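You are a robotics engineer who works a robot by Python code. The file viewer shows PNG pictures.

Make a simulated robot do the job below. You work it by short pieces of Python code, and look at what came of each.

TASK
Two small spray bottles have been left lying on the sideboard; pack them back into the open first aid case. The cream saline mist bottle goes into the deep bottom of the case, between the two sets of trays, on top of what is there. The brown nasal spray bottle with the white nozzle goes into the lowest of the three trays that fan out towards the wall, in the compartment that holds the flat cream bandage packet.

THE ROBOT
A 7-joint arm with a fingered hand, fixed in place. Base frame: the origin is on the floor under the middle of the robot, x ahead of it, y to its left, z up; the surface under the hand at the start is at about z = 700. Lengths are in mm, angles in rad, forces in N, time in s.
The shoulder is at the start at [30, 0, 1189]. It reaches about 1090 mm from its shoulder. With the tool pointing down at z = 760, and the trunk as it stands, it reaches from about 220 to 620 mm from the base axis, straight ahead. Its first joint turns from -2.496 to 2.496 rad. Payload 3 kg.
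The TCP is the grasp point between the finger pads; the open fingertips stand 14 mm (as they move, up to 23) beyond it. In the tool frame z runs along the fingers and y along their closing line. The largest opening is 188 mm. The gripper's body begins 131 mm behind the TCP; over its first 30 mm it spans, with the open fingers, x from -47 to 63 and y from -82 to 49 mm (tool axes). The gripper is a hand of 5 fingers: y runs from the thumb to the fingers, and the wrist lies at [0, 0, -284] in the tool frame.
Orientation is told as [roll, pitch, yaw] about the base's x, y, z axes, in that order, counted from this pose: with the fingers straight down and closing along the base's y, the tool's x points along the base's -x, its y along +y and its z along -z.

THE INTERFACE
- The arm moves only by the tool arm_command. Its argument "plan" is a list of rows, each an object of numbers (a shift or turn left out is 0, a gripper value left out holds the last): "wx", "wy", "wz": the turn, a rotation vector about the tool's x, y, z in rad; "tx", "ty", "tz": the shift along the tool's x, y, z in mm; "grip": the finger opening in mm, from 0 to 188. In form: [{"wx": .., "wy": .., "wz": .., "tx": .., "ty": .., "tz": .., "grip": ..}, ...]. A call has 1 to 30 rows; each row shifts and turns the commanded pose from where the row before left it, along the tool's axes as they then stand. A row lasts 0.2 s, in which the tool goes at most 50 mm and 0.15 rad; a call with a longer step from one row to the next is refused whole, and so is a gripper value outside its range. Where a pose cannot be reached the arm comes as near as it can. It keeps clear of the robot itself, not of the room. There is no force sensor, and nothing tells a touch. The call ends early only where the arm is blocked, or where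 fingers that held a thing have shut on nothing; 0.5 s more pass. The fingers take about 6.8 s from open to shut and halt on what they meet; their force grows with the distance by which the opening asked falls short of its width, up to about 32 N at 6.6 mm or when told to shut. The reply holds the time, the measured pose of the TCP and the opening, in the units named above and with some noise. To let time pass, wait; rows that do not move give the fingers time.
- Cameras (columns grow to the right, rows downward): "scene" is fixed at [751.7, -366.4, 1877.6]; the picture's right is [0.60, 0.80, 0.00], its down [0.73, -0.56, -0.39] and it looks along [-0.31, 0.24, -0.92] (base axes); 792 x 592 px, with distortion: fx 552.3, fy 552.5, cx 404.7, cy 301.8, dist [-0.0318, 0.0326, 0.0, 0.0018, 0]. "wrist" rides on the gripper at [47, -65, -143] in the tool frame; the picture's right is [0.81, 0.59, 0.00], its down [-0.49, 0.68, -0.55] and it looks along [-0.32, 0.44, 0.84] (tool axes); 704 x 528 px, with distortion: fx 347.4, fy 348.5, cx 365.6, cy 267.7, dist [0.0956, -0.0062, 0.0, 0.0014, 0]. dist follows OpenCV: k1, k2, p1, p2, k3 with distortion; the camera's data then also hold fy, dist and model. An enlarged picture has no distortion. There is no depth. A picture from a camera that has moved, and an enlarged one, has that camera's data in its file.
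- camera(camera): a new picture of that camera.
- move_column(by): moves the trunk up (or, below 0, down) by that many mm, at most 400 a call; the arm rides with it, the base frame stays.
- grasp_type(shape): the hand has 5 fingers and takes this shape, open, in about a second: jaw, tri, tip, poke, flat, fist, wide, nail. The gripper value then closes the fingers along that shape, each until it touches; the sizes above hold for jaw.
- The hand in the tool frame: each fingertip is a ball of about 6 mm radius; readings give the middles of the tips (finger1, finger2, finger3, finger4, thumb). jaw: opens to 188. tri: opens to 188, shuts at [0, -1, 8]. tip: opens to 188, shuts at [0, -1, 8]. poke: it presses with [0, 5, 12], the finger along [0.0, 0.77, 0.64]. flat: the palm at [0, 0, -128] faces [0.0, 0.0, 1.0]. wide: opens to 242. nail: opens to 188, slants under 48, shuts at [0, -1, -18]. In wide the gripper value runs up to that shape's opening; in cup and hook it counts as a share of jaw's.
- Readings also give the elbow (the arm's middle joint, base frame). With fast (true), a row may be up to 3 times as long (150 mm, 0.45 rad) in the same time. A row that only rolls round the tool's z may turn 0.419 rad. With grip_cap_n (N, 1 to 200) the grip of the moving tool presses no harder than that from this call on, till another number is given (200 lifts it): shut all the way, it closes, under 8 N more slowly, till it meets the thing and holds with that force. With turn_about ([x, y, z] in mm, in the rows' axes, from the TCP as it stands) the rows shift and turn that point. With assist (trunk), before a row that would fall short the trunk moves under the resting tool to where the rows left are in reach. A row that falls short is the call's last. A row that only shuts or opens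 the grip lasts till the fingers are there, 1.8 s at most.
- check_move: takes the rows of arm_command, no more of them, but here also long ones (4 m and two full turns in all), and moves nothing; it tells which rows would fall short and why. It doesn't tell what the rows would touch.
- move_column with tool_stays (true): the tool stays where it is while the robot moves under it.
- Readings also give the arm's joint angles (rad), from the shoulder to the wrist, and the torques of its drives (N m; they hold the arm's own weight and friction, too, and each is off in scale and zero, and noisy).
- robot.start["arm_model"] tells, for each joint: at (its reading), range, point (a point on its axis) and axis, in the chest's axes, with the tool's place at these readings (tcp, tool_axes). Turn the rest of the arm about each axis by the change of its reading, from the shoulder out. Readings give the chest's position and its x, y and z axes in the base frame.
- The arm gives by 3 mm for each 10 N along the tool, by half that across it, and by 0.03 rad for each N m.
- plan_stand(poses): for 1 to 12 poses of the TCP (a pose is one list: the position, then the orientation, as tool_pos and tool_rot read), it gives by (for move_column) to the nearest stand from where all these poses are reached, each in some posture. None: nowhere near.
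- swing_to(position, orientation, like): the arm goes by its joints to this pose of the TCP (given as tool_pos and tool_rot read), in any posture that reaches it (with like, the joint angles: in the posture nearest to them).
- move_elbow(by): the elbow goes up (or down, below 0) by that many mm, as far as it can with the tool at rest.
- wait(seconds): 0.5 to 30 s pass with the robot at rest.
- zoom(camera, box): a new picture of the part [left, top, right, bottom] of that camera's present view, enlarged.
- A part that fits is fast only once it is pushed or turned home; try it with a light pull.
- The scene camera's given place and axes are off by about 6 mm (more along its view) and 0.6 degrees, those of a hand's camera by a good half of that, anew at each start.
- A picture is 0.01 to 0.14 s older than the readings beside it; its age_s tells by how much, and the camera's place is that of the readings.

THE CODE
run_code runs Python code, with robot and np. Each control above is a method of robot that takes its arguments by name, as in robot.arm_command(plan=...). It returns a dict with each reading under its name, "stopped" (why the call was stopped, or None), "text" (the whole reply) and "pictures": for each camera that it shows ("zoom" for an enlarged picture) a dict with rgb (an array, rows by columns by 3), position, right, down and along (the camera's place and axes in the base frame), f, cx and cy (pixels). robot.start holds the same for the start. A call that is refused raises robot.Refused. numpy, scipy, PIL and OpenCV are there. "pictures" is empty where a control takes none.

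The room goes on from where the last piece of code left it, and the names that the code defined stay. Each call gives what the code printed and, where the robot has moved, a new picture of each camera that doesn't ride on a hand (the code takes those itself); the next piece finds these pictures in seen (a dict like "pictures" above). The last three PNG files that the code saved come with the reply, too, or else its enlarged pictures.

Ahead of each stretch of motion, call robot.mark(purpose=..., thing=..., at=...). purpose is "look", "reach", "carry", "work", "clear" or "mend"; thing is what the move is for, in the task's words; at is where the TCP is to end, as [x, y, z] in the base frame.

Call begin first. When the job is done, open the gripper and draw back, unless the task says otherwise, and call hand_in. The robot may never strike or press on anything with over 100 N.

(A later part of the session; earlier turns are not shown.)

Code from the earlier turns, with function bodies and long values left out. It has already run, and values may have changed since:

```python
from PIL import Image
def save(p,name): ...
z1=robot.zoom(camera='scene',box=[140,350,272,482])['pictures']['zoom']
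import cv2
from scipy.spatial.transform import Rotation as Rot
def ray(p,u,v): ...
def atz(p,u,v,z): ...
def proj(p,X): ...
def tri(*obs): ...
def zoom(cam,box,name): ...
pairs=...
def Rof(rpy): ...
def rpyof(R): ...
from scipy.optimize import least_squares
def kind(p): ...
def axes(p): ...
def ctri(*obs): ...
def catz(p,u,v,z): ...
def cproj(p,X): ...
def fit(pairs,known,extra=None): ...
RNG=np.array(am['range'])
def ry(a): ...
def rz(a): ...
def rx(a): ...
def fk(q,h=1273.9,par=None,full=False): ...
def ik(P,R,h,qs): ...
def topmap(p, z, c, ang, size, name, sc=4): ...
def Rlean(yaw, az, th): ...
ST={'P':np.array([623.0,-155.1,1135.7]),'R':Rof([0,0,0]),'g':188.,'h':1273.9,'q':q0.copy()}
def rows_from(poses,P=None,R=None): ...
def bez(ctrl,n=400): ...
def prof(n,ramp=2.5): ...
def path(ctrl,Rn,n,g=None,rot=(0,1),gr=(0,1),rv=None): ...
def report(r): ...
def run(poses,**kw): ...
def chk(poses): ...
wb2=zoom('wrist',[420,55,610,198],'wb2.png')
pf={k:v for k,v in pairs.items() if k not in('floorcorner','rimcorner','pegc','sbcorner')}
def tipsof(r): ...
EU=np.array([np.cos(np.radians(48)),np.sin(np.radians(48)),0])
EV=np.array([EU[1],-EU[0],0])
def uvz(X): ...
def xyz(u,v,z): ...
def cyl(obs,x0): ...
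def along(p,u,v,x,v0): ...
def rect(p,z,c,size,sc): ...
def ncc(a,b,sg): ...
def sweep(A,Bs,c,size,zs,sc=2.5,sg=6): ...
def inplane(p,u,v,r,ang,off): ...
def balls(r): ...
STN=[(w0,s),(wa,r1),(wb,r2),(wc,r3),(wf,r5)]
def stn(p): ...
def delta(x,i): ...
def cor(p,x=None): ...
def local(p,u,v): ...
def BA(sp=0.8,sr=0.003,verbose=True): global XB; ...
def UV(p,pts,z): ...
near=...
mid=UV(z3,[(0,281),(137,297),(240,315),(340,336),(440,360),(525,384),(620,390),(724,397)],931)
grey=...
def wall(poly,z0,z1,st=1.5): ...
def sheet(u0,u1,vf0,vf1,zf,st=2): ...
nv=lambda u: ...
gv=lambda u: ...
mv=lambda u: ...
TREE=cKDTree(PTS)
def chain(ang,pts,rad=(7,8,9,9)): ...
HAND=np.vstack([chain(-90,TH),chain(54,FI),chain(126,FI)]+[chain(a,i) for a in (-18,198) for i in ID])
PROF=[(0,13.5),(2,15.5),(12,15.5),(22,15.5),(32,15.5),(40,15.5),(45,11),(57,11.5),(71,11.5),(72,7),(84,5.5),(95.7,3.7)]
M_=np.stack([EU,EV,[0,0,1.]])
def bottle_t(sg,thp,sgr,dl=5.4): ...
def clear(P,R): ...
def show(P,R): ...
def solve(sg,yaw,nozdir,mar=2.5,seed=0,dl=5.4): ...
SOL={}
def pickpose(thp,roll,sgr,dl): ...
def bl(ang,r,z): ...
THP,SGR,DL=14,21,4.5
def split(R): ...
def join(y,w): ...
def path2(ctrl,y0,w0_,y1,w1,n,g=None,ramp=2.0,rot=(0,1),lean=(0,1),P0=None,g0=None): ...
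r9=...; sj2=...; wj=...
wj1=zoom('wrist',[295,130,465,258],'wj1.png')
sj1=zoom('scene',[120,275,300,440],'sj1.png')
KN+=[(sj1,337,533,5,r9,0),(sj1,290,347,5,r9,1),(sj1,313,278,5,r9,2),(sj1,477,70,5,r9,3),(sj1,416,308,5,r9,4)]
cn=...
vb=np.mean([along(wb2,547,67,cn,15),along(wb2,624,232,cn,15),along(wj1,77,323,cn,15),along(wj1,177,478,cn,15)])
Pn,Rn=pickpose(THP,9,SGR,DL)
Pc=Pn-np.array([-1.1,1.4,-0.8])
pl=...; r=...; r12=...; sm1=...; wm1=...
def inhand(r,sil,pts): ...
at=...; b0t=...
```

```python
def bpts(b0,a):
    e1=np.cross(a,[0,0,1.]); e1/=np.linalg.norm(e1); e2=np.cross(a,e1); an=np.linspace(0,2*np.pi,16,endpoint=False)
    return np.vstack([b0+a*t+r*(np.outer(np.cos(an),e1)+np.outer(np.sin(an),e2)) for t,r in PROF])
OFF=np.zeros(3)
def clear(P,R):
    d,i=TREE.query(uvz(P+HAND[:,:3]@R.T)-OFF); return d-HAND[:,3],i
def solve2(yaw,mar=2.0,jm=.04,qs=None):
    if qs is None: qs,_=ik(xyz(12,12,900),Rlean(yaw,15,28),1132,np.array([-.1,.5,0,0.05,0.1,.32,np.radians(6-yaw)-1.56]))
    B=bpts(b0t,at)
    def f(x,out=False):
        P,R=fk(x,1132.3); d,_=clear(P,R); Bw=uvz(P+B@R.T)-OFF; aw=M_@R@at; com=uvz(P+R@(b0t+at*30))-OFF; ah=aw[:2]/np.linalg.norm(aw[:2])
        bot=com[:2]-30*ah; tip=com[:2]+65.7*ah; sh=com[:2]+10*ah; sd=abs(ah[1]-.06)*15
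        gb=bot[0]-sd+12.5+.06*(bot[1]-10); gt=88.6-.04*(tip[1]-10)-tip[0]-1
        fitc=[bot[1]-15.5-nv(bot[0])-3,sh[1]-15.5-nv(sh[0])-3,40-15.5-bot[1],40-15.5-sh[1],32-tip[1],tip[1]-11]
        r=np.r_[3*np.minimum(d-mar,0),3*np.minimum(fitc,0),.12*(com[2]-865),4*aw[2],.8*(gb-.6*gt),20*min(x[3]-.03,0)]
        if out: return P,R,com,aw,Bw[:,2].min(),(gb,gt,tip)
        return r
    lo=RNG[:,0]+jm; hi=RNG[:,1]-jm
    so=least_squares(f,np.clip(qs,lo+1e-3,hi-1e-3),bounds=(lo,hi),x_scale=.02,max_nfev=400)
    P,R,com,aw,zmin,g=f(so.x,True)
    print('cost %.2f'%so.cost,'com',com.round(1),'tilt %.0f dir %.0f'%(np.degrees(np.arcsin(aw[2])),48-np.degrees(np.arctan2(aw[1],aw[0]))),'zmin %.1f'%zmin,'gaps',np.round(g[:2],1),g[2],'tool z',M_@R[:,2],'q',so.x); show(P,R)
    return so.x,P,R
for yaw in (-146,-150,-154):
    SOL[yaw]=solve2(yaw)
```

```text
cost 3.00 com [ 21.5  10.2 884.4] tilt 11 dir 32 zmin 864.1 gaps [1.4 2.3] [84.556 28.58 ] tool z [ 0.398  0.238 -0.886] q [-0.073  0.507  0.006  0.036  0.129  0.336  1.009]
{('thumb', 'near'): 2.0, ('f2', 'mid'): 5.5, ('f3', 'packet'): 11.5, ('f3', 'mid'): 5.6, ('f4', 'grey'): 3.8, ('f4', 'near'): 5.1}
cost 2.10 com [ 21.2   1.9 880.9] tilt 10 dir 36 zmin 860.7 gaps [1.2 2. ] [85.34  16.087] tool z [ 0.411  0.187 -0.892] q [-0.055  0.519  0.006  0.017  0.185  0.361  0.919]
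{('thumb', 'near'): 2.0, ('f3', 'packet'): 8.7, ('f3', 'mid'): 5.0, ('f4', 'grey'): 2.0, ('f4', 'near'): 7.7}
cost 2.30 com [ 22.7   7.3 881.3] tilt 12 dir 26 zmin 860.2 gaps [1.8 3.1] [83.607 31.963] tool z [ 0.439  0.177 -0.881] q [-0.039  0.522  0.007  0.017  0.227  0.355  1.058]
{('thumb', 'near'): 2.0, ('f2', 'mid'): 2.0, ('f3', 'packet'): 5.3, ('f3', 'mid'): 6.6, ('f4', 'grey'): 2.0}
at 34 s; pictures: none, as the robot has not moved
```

```python
for yaw,az,th,v in ((-150,28,28,2),(-155,30,29,3),(-148,35,29,2),(-152,24,27,5)):
    qs,_=ik(xyz(10,v,890),Rlean(yaw,az,th),1132.3,SOL[-150][0]); SOL[(yaw,az)]=solve2(yaw,qs=qs)
```

```text
cost 2.32 com [ 22.1   5.1 881.5] tilt 11 dir 30 zmin 860.7 gaps [1.5 2.5] [84.527 25.526] tool z [ 0.426  0.182 -0.886] q [-0.05   0.521  0.009  0.015  0.208  0.359  1.003]
{('thumb', 'near'): 2.0, ('f2', 'mid'): 6.2, ('f3', 'packet'): 7.0, ('f3', 'mid'): 5.5, ('f4', 'grey'): 2.0}
cost 2.30 com [ 22.7   7.3 881.3] tilt 12 dir 26 zmin 860.2 gaps [1.8 3.1] [83.607 31.963] tool z [ 0.439  0.177 -0.881] q [-0.039  0.522  0.007  0.017  0.227  0.355  1.058]
{('thumb', 'near'): 2.0, ('f2', 'mid'): 2.0, ('f3', 'packet'): 5.3, ('f3', 'mid'): 6.6, ('f4', 'grey'): 2.0}
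cost 2.10 com [ 21.2   1.9 880.9] tilt 10 dir 36 zmin 860.7 gaps [1.2 2. ] [85.34  16.087] tool z [ 0.411  0.187 -0.892] q [-0.055  0.519  0.006  0.017  0.185  0.361  0.919]
{('thumb', 'near'): 2.0, ('f3', 'packet'): 8.7, ('f3', 'mid'): 5.0, ('f4', 'grey'): 2.0, ('f4', 'near'): 7.7}
cost 2.30 com [ 22.7   7.3 881.3] tilt 12 dir 26 zmin 860.2 gaps [1.8 3.1] [83.607 31.963] tool z [ 0.439  0.177 -0.881] q [-0.039  0.522  0.007  0.017  0.227  0.355  1.058]
{('thumb', 'near'): 2.0, ('f2', 'mid'): 2.0, ('f3', 'packet'): 5.3, ('f3', 'mid'): 6.6, ('f4', 'grey'): 2.0}
at 34 s; pictures: none, as the robot has not moved
```

```python
qf,Pf,Rf=SOL[(-150,28)]
up=np.array([0,0,1.])*.5-Rf[:,2]*.5; up/=np.linalg.norm(up)
Pv=Pf+up*50
ya,wa_=split(ST['R']); yb,wb_=split(Rf); ya-=2*np.pi; print(ya,yb,Pf,Pv)
pl=path2([ST['P']+[0,0,130],xyz(-420,-110,1050),xyz(-90,-60,1040),Pv+up*60,Pv],ya,wa_,yb,wb_,26,ramp=3.0,rot=(.03,.88),lean=(.05,.88))
print([round(float(clear(P,R)[0].min())) for P,R,_ in pl])
print([round(float(TREE.query(uvz(P+bpts(b0t,at)@R.T))[0].min())) for P,R,_ in pl])
fin=[(Pf+up*d,Rf,None) for d in (35,20,10,0)]
print([round(float(clear(P,R)[0].min())) for P,R,_ in fin],[round(float(TREE.query(uvz(P+bpts(b0t,at)@R.T))[0].min()),1) for P,R,_ in fin])
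chk(pl+fin)
if 'every row is in reach' in robot.check_move(plan=rows_from(pl+fin))['text'] and min(clear(P,R)[0].min() for P,R,_ in pl)>12:
    robot.mark(purpose='carry',thing='brown nasal spray bottle',at=Pf.round(1).tolist())
    r=run(pl); r13=r
    wn0=robot.camera(camera='wrist')['pictures']['wrist']; save(wn0,'wn0.png')
    wn1=zoom('wrist',[270,110,510,290],'wn1.png')
    sn1=zoom('scene',[530,315,690,434],'sn1.png')
```

```text
-3.9404258478396095 -2.599924053669394 [810.257  91.963 889.202] [799.448  86.944 937.761]
[411, 406, 390, 356, 318, 279, 242, 207, 177, 152, 134, 126, 124, 121, 109, 107, 109, 104, 98, 90, 80, 68, 54, 38, 24, 20]
[457, 448, 426, 396, 361, 326, 290, 252, 216, 181, 148, 120, 100, 93, 96, 101, 99, 97, 94, 90, 83, 75, 63, 49, 41, 36]
[15, 12, 8, 2] [22.4, 10.3, 4.5, 2.2]
rows 30 max step 36.82572208039261 0.06709259931271172
every row is in reach
fingertips at the last pose, as now bent (base frame): [[871.0, 172.0, 929.0], [828.0, 86.0, 888.0], [810.0, 74.0, 876.0], [716.0, 75.0, 834.0], [801.0, 113.0, 880.0]]
clock: 39.3
tool_pos: [797.0, 90.3, 937.3]
tool_rot: [0.057, 0.481, -2.58]
width: 29.7
shape: tri
fingertips: [[103.7, -32.6, 4.5], [11.9, 17.0, 7.0], [-13.1, 17.9, 7.2], [-103.2, -33.1, 5.3], [0.2, -20.1, 7.9]]
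joint angles: [0.115, 0.466, -0.101, 0.061, 0.223, 0.349, 1.051]
joint torques: [-0.33, -16.86, 1.37, -4.61, 0.3, -0.53, -0.04]
elbow: [465.0, 6.1, 1261.0]
joints allow a turn about the tool's z of: [2.094, -4.189]
trunk travel left (down, up): [-158.0, 332.0]
chest position: [-0.1, -0.7, 1132.3]
chest axes: [[1.0, 0.0, 0.0002], [0.0, 1.0, 0.0], [-0.0002, 0.0, 1.0]]
stopped None | meas-cmd [-2.448  3.356 -0.461] [ 0.    -0.003  0.006]
at 39 s; pictures: scene, wn0.png, wn1.png, sn1.png
```

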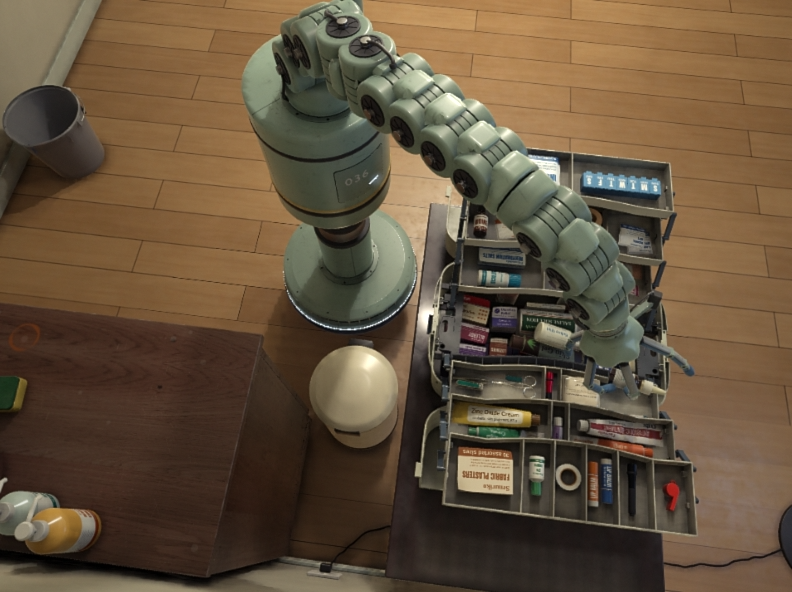

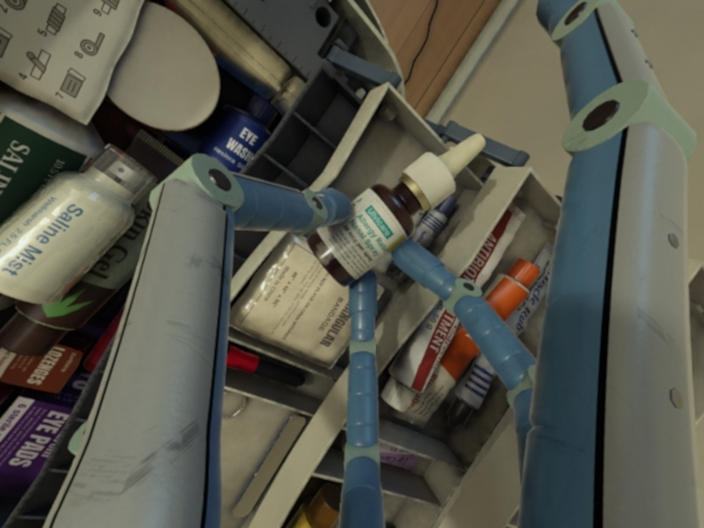

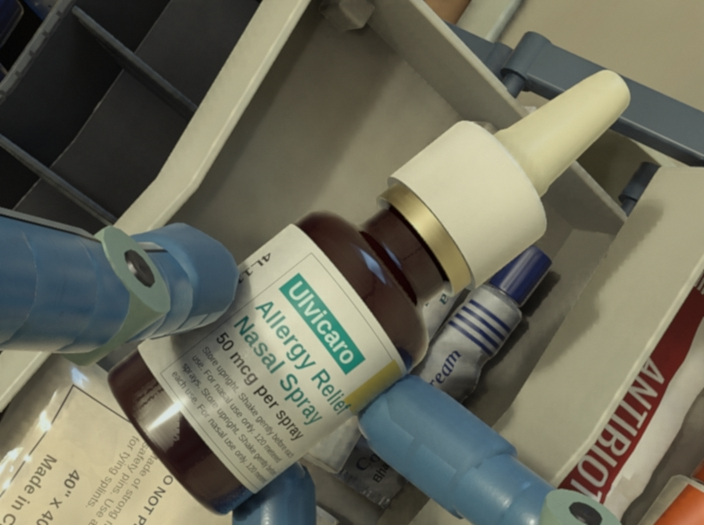

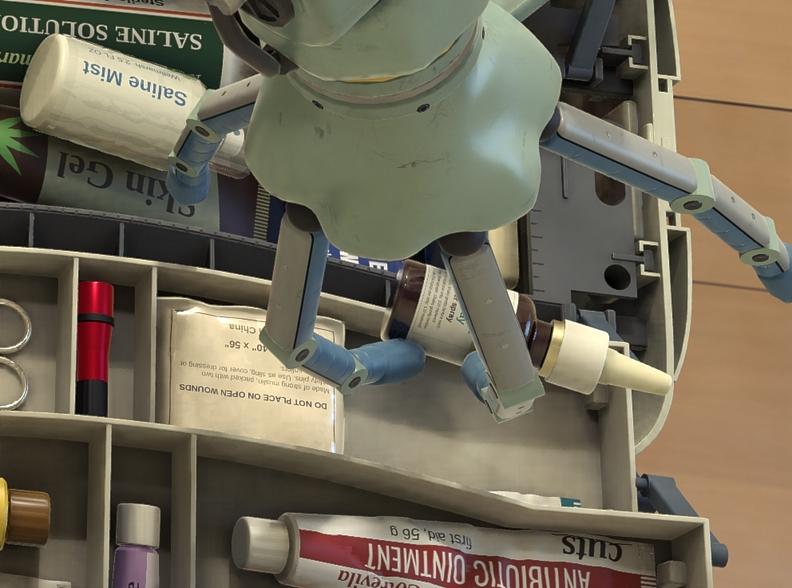

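```python
wn2=zoom('wrist',[215,215,435,380],'wn2.png')
wn3=zoom('wrist',[290,50,550,245],'wn3.png')
def overlay(p,name,polys):
    im=np.ascontiguousarray(np.asarray(p['rgb']).astype(np.uint8)).copy()
    for poly in polys:
        poly=np.array(poly,float); X=np.vstack([np.linspace(a,b,max(2,int(np.linalg.norm(b-a)/3))) for a,b in zip(poly[:-1],poly[1:])])+OFF
        for u,v in cproj(p,np.array([xyz(*x) for x in X])):
            if 0<=u<2000 and 0<=v<2000: cv2.circle(im,(int(round(u)),int(round(v))),1,(255,0,0),-1)
    Image.fromarray(im).save(name)
POLY=[near[3:],mid,grey[2:],[(91.1,-14.2,876),(86.5,70,876)],[(-10.8,-18,862),(-14,35,862)],[(-87,-33,876),(-91,45,876)],[(89.5,-13,849.5),(87,60,849.5)]]
wn4=zoom('wrist',[130,60,610,420],'wn4.png'); overlay(wn4,'wn4.png',POLY)
for k in ('rimcorner','div','DO','WOUNDS','China','pk1','div_mid'):
    X=ctri(*pairs[k])[0]; print(k,uvz(X),cproj(wn2,X),cproj(wn3,X))
print(cproj(sn1,balls(r13)), cproj(sn1,np.array(r13['tool_pos'])+Rof(r13['tool_rot'])@(b0t+at*95.2)))
```

```text
rimcorner [ 90.129 -13.333 875.8  ] [[ 549.588 -408.284]] [[268.374  86.847]]
div [-87.857 -31.37  875.7  ] [[-13.607 364.345]] [[-215.38   750.492]]
DO [-24.071  17.503 872.5  ] [[365.95  177.598]] [[110.639 590.086]]
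WOUNDS [-79.381  13.613 872.9  ] [[216.333 397.309]] [[-17.874 778.806]]
China [-61.324 -10.719 875.   ] [[156.443 283.49 ]] [[-69.317 681.042]]
pk1 [-12.618 -18.646 864.3  ] [[235.275  38.63 ]] [[ -1.604 470.721]]
div_mid [-91.816  45.532 930.8  ] [[403.026 666.338]] [[ 142.484 1009.887]]
[[790.47  277.82 ]
 [484.352 366.386]
 [404.228 354.529]
 [192.604 186.126]
 [469.759 259.913]] [[668.203 377.115]]
at 39 s; pictures: wn2.png, wn3.png, wn4.png
```

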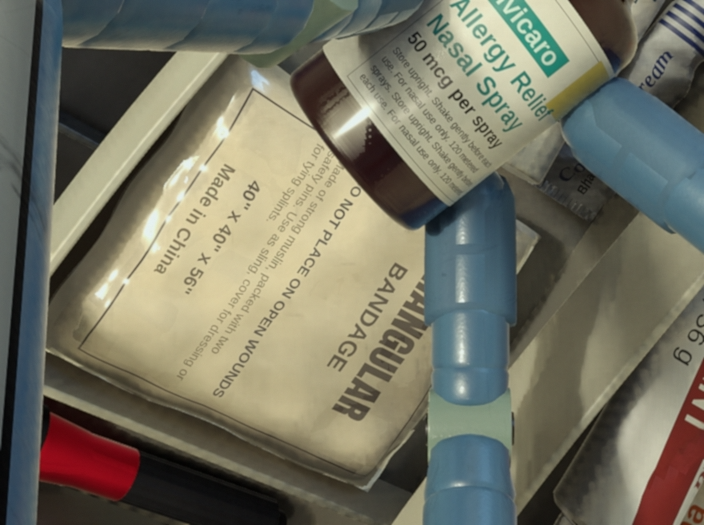

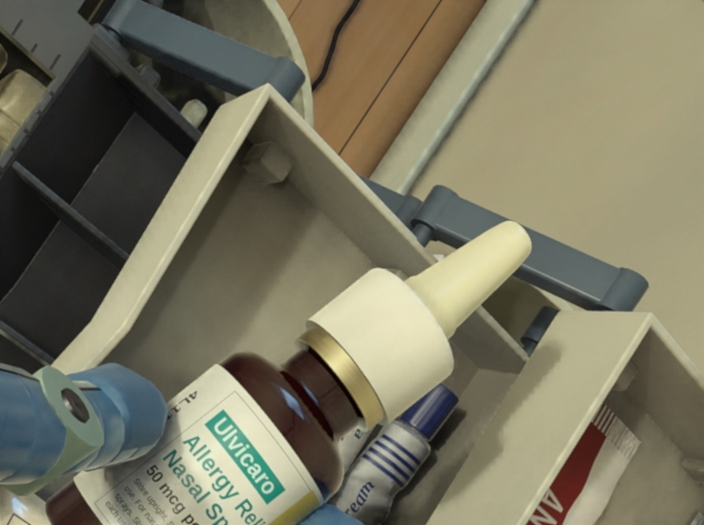

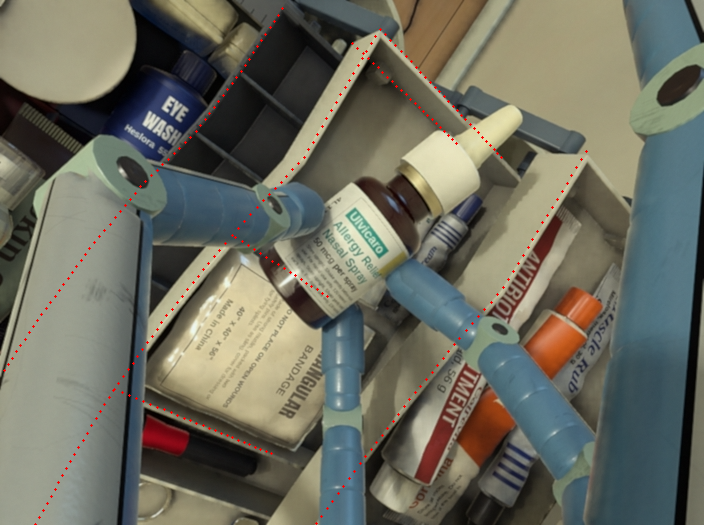

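```python
for z in (844,847,850): print(z,UV(wn3,[(300,195),(372,265)],z).tolist())
print(UV(wn3,[(270,87),(420,250),(530,360),(125,330)],876).tolist(),UV(wn3,[(650,315),(570,430)],931).tolist())
OFF=np.array([-1,0.4,0])
qf,Pf,Rf=solve2(-150,qs=qf)
err=np.array(r13['tool_pos'])-ST['P']; dR=Rof(r13['tool_rot'])@ST['R'].T
Rc=Rot.from_rotvec(-.6*Rot.from_matrix(dR).as_rotvec()).as_matrix()@Rf
Pn1=Pf+np.array([0,0,11.])-0.6*err
pl=path([Pn1+[0,0,14],Pn1],Rc,5)
print([round(float(clear(P+.6*err,R)[0].min())) for P,R,_ in pl])
chk(pl)
if 'every row is in reach' in robot.check_move(plan=rows_from(pl))['text']:
    robot.mark(purpose='carry',thing='brown nasal spray bottle',at=Pf.round(1).tolist())
    r=run(pl); r14=r
    print('to go',M_@(Pf-r['tool_pos']),Rot.from_matrix(Rf@Rof(r['tool_rot']).T).as_rotvec())
    wo4=zoom('wrist',[130,40,610,400],'wo4.png'); overlay(wo4,'wo4.png',POLY)
    so1=zoom('scene',[530,315,690,434],'so1.png')
```

```text
844 [[88.8, 19.4, 844.0], [87.5, 48.7, 844.0]]
847 [[87.7, 18.1, 847.0], [86.4, 47.1, 847.0]]
850 [[86.6, 16.9, 850.0], [85.3, 45.5, 850.0]]
[[90.3, -13.1, 876.0], [86.4, 40.7, 876.0], [84.9, 88.2, 876.0], [28.9, -13.5, 876.0]] [[86.4, 64.2, 931.0], [57.3, 62.0, 931.0]]
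cost 2.09 com [ 21.2   1.9 880.8] tilt 10 dir 36 zmin 860.6 gaps [1.2 2. ] [85.34  16.088] tool z [ 0.412  0.184 -0.892] q [-0.052  0.519  0.006  0.017  0.189  0.361  0.915]
{('thumb', 'near'): 2.0, ('f3', 'packet'): 8.6, ('f3', 'mid'): 4.7, ('f4', 'grey'): 2.0, ('f4', 'near'): 7.7}
[20, 16, 11, 8, 8]
rows 5 max step 13.421971321134812 0.034866619453132505
every row is in reach
fingertips at the last pose, as now bent (base frame): [[862.0, 177.0, 936.0], [828.0, 86.0, 899.0], [811.0, 72.0, 889.0], [717.0, 62.0, 846.0], [798.0, 110.0, 889.0]]
clock: 40.9
tool_pos: [806.7, 93.0, 900.1]
tool_rot: [0.113, 0.453, -2.472]
width: 30.5
shape: tri
fingertips: [[103.7, -32.6, 4.5], [11.9, 17.0, 7.0], [-13.4, 16.5, 6.6], [-103.2, -33.1, 5.3], [0.2, -20.1, 7.9]]
joint angles: [0.105, 0.524, -0.103, 0.002, 0.157, 0.375, 0.991]
joint torques: [-0.83, -17.52, 1.32, -2.39, 0.15, -0.88, 0.03]
elbow: [474.9, 8.6, 1215.9]
joints allow a turn about the tool's z of: [2.094, -4.014]
trunk travel left (down, up): [-158.0, 332.0]
chest position: [0.1, -0.7, 1132.3]
chest axes: [[1.0, 0.0, 0.0], [0.0, 1.0, 0.0], [0.0, 0.0, 1.0]]
stopped None | meas-cmd [-2.148  2.874  0.041] [-0.001  0.     0.003]
to go [ -0.185   1.08  -11.317] [ 0.002 -0.002  0.   ]
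at 41 s; pictures: scene, wo4.png, so1.png
```

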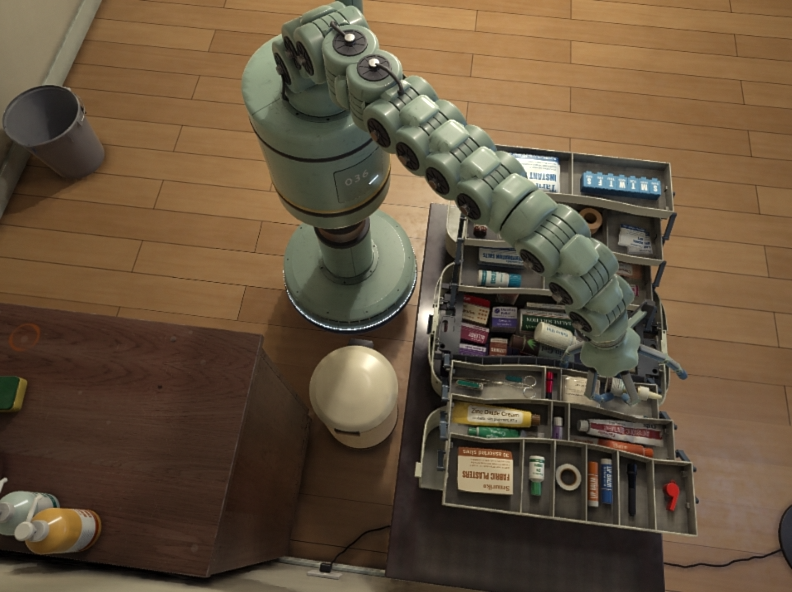

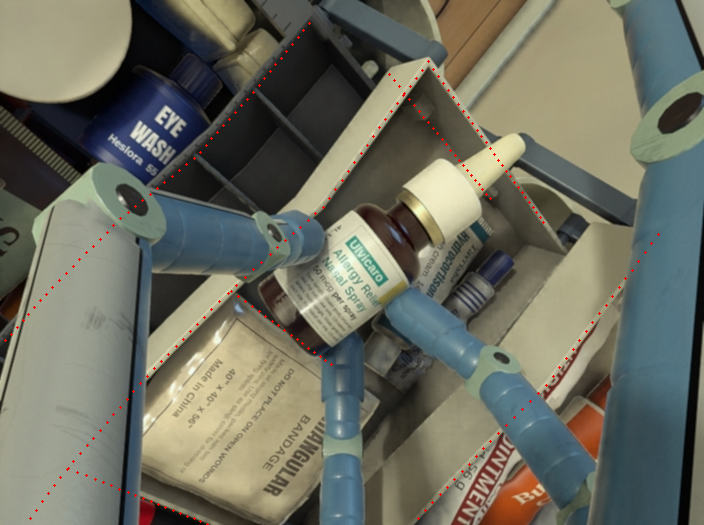

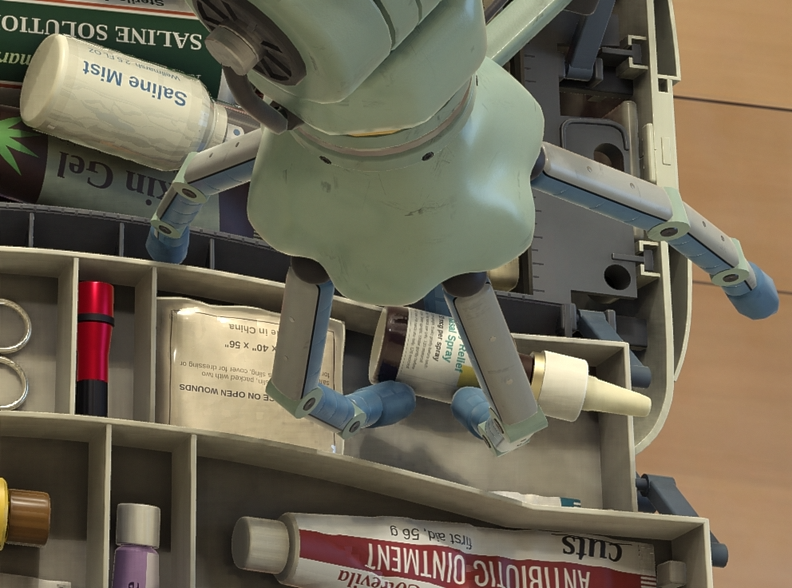

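```python
d=Pf-np.array(r14['tool_pos'])+0.6*EV+[0,0,0.5]
pl=path([ST['P']+d],ST['R'],3)
chk(pl)
r=run(pl); r15=r
print('to go',M_@(Pf-r['tool_pos'])); show(np.array(r['tool_pos']),Rof(r['tool_rot']))
Pm,Rm=np.array(r['tool_pos']),Rof(r['tool_rot']); print('bottom',uvz(Pm+Rm@b0t),'tip',uvz(Pm+Rm@(b0t+at*95.7)))
wp4=zoom('wrist',[130,40,610,400],'wp4.png')
sp1=zoom('scene',[530,315,690,434],'sp1.png')
```

```text
rows 3 max step 5.839346465892015 0.0
every row is in reach
fingertips at the last pose, as now bent (base frame): [[863.0, 176.0, 925.0], [829.0, 85.0, 889.0], [811.0, 71.0, 878.0], [718.0, 61.0, 835.0], [799.0, 108.0, 879.0]]
clock: 42.0
tool_pos: [807.5, 92.1, 892.0]
tool_rot: [0.108, 0.455, -2.475]
width: 31.8
shape: tri
fingertips: [[103.7, -32.6, 4.5], [12.9, 17.3, 7.3], [-12.8, 18.8, 6.9], [-103.2, -33.1, 5.3], [0.6, -20.1, 7.1]]
joint angles: [0.105, 0.534, -0.099, -0.009, 0.159, 0.379, 0.986]
joint torques: [0.07, -1.8, 2.76, 8.99, -0.52, 1.83, -0.06]
elbow: [475.4, 7.1, 1207.1]
joints allow a turn about the tool's z of: [2.094, -4.014]
trunk travel left (down, up): [-158.0, 332.0]
chest position: [-1.1, 0.4, 1133.3]
chest axes: [[1.0, 0.0, 0.0006], [0.0, 1.0, 0.0], [-0.0006, 0.0, 1.0]]
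stopped None | meas-cmd [-2.473  3.235  2.758] [0.003 0.001 0.003]
to go [-0.051 -0.116 -3.217]
{('thumb', 'near'): 4.4, ('f3', 'packet'): 11.1, ('f3', 'mid'): 5.9, ('f4', 'grey'): 5.4, ('f4', 'near'): 7.7}
bottom [ -8.563  -4.064 878.659] tip [ 83.342  16.454 895.714]
at 42 s; pictures: scene, wp4.png, sp1.png
```

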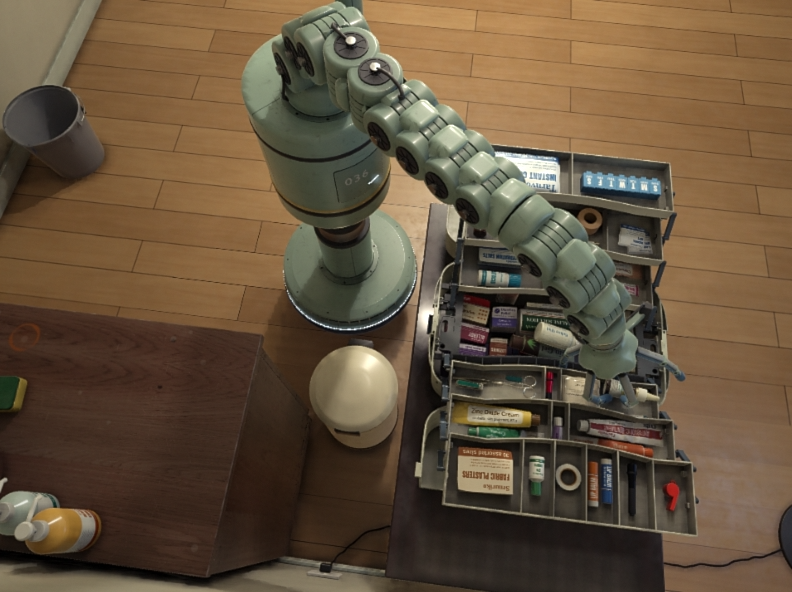

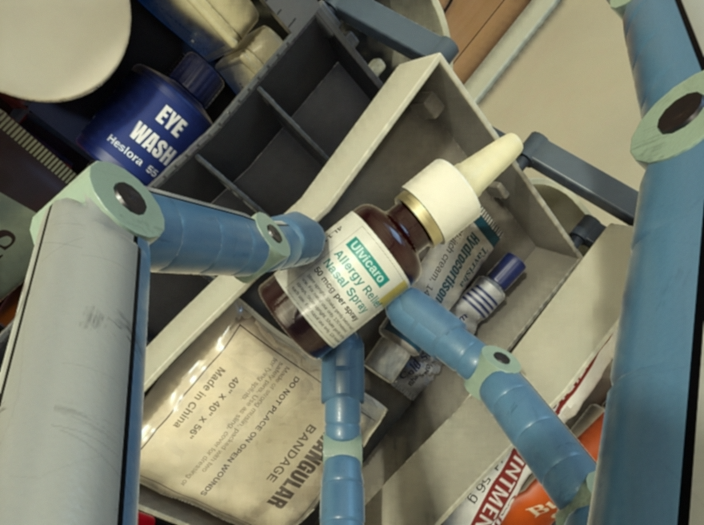

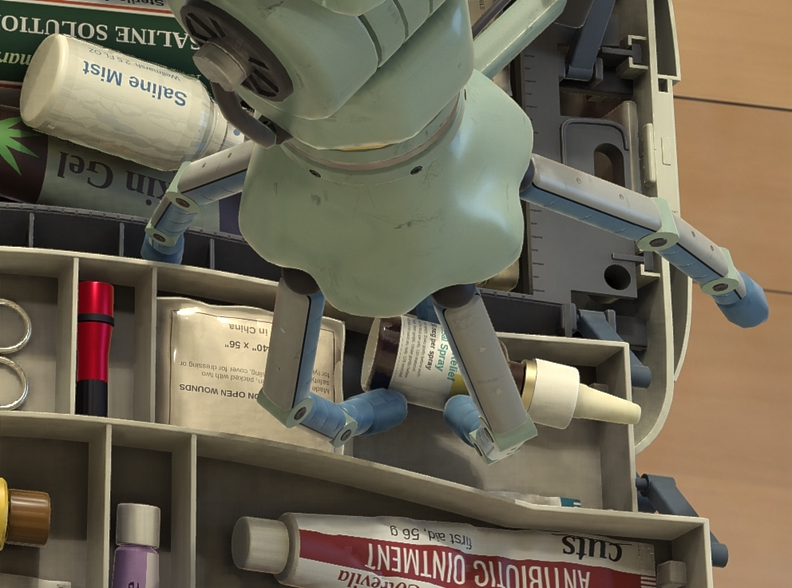

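```python
print('tips',uvz(tipsof(r15)).round(1).tolist())
robot.mark(purpose='clear',thing='brown nasal spray bottle',at=(Pm+[0,0,1]).round(1).tolist())
Pu=ST['P']+[0,0,3.3]+0.8*EV
r=run([(Pu,ST['R'],None),(Pu,ST['R'],None),(Pu,ST['R'],39)]); r16=r
wq4=zoom('wrist',[130,40,610,400],'wq4.png')
sq1=zoom('scene',[530,315,690,434],'sq1.png')
print('tips',uvz(tipsof(r)).round(1).tolist())
```

```text
tips [[111.0, -14.2, 930.4], [21.0, 20.9, 892.8], [-2.3, 18.4, 882.0], [-71.7, -46.2, 838.7], [18.1, -17.3, 884.0]]
clock: 43.5
tool_pos: [808.9, 90.0, 891.6]
tool_rot: [0.11, 0.453, -2.475]
width: 39.0
shape: tri
fingertips: [[104.6, -33.7, 3.8], [14.3, 18.9, 7.4], [-15.1, 20.8, 6.7], [-104.5, -33.9, 3.6], [0.1, -22.5, 6.2]]
joint angles: [0.101, 0.534, -0.098, -0.01, 0.154, 0.38, 0.988]
joint torques: [-0.86, -13.21, -0.03, 0.3, 0.23, 0.8, -0.02]
elbow: [475.7, 7.4, 1208.0]
joints allow a turn about the tool's z of: [2.094, -4.014]
trunk travel left (down, up): [-158.0, 332.0]
chest position: [-0.6, 0.4, 1133.3]
chest axes: [[1.0, 0.0, 0.0001], [0.0, 1.0, 0.0], [-0.0001, 0.0, 1.0]]
stopped None | meas-cmd [-1.667  1.67  -0.942] [0.001 0.002 0.002]
tips [[111.2, -12.8, 930.7], [21.3, 25.2, 893.1], [-5.5, 22.4, 881.1], [-74.1, -45.0, 839.3], [17.2, -17.4, 883.9]]
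at 44 s; pictures: scene, wq4.png, sq1.png
```

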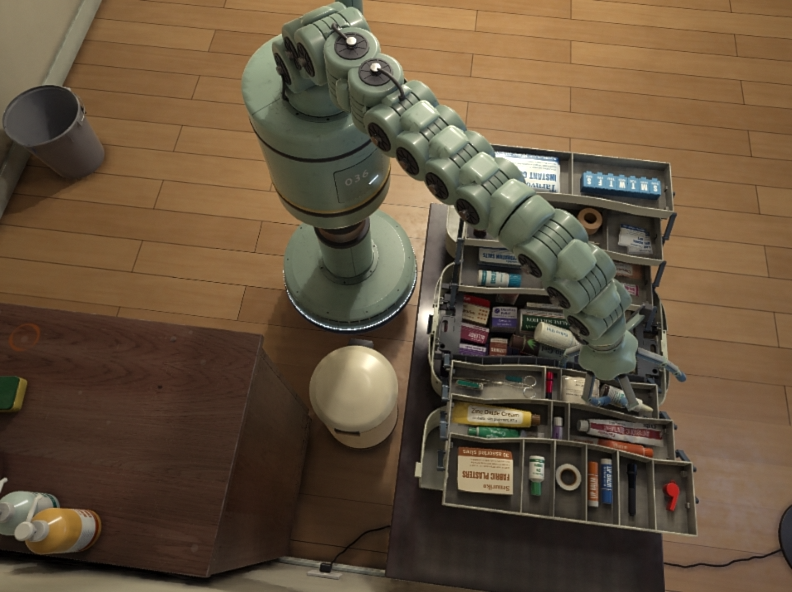

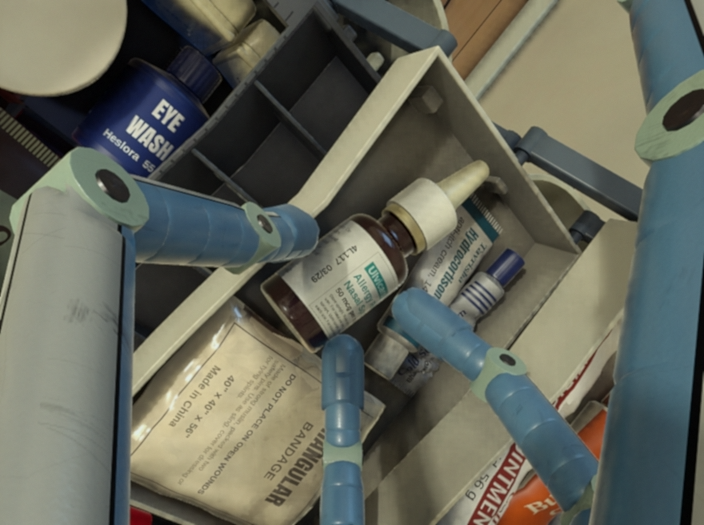

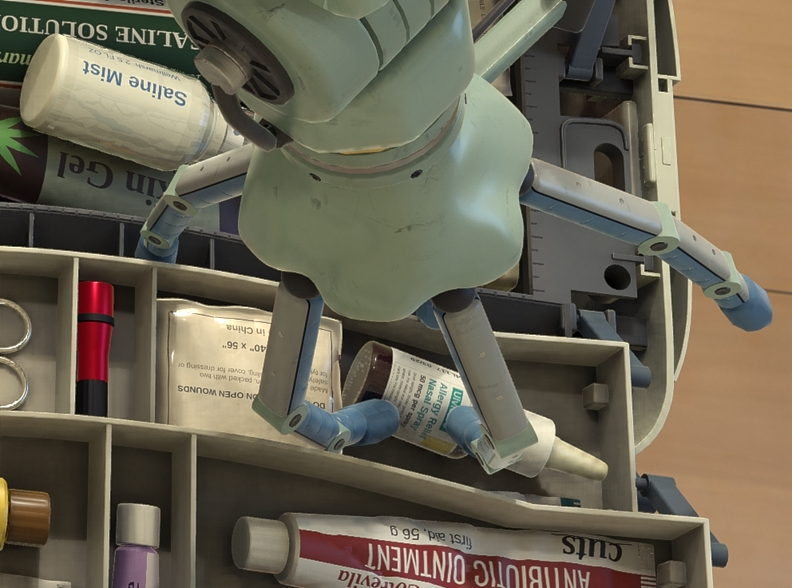

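```python
ya,wa_=split(ST['R'])
Pe=xyz(-200,-100,1090)
pl=path2([ST['P']+up*70,ST['P']+up*150-EV*20,Pe],ya,wa_,ya,wa_*0.2,15,ramp=3.5,lean=(.2,1))
pl=[(P,R,None if i<4 else 39+(100-39)*(i-3)/11) for i,(P,R,_) in enumerate(pl)]
print([round(float(clear(P,R)[0].min())) for P,R,_ in pl])
chk(pl)
if 'every row is in reach' in robot.check_move(plan=rows_from(pl))['text']:
    robot.mark(purpose='clear',thing='brown nasal spray bottle',at=Pe.round(1).tolist())
    r=run(pl); r17=r
    e1=zoom('scene',[545,350,685,454],'e1.png')
    e2=zoom('scene',[450,275,680,446],'e2.png')
    dd=np.abs(np.asarray(e2['rgb'],float)-np.asarray(sj2['rgb'],float)); Image.fromarray(np.clip(dd*3,0,255).astype(np.uint8)).save('e3.png')
```

```text
[3, 5, 9, 32, 55, 75, 94, 112, 129, 144, 160, 173, 182, 188, 190]
rows 15 max step 27.357157483783638 0.03915759365158594
every row is in reach
fingertips at the last pose, as now bent (base frame): [[654.0, 95.0, 1094.0], [613.0, -2.0, 1084.0], [591.0, -20.0, 1081.0], [486.0, -31.0, 1075.0], [577.0, 23.0, 1082.0]]
clock: 46.9
tool_pos: [591.0, 5.1, 1088.9]
tool_rot: [0.025, 0.092, -2.497]
width: 99.1
shape: tri
fingertips: [[137.3, -45.3, -17.1], [32.8, 44.9, 6.7], [-32.4, 44.4, 7.3], [-137.7, -45.9, -17.6], [0.0, -56.1, 6.1]]
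joint angles: [0.15, 0.25, -0.091, 0.201, 0.171, 0.497, 0.902]
joint torques: [-0.09, -13.44, 2.68, -1.64, -0.12, -0.52, 0.02]
elbow: [362.3, -4.3, 1451.8]
joints allow a turn about the tool's z of: [2.094, -3.84]
trunk travel left (down, up): [-158.0, 332.0]
chest position: [-0.6, 0.5, 1133.3]
chest axes: [[1.0, 0.0, 0.0001], [0.0, 1.0, -0.0001], [-0.0001, 0.0001, 1.0]]
stopped None | meas-cmd [-0.859  1.816 -1.1  ] [-0.003 -0.003  0.003]
at 47 s; pictures: scene, e1.png, e2.png, e3.png
```

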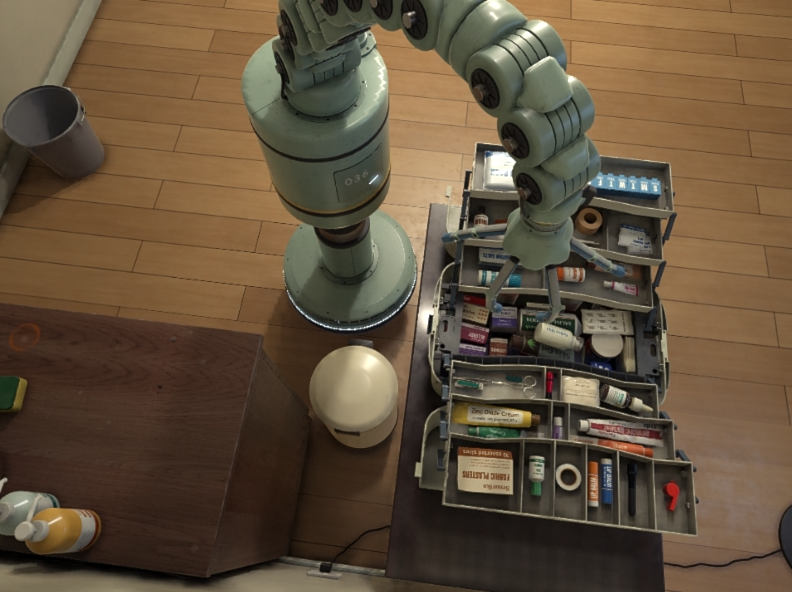

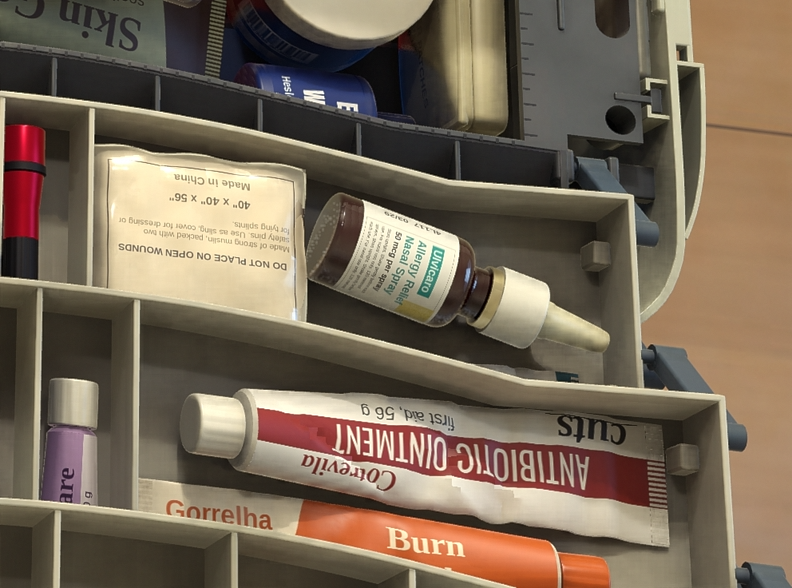

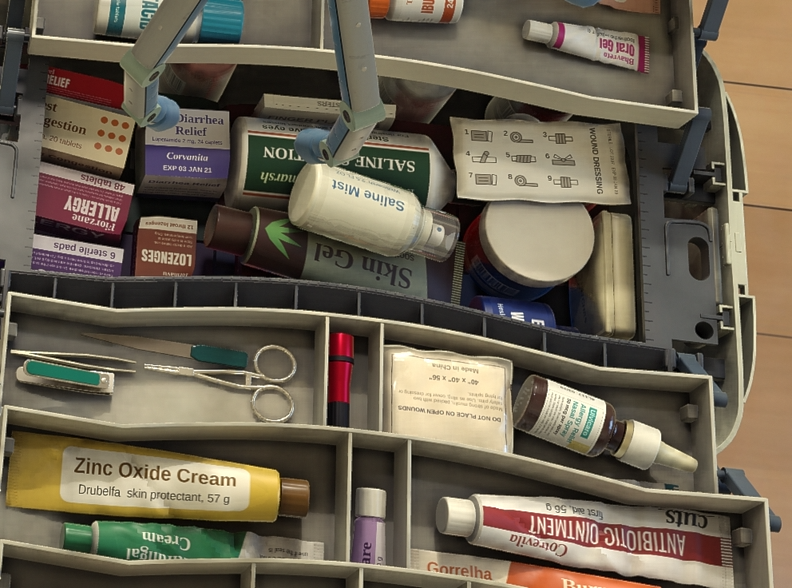

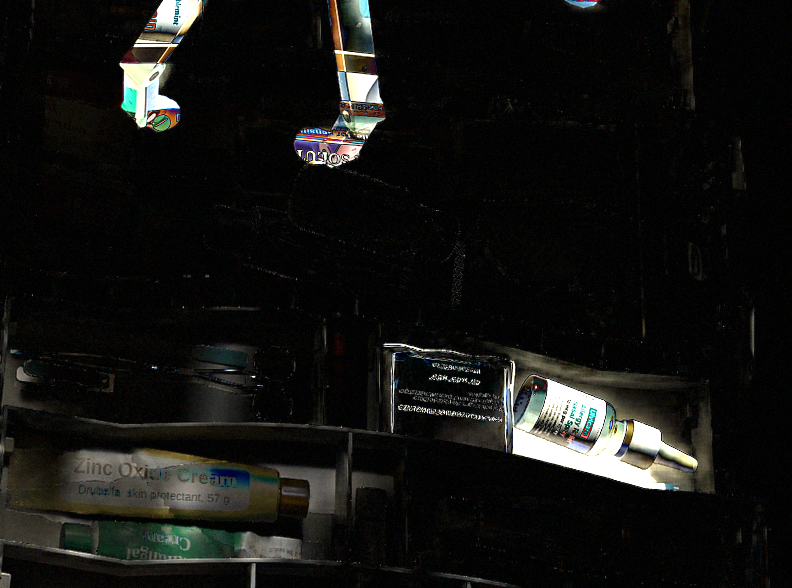

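Request:
hand_in()

```text
Handed in.
```

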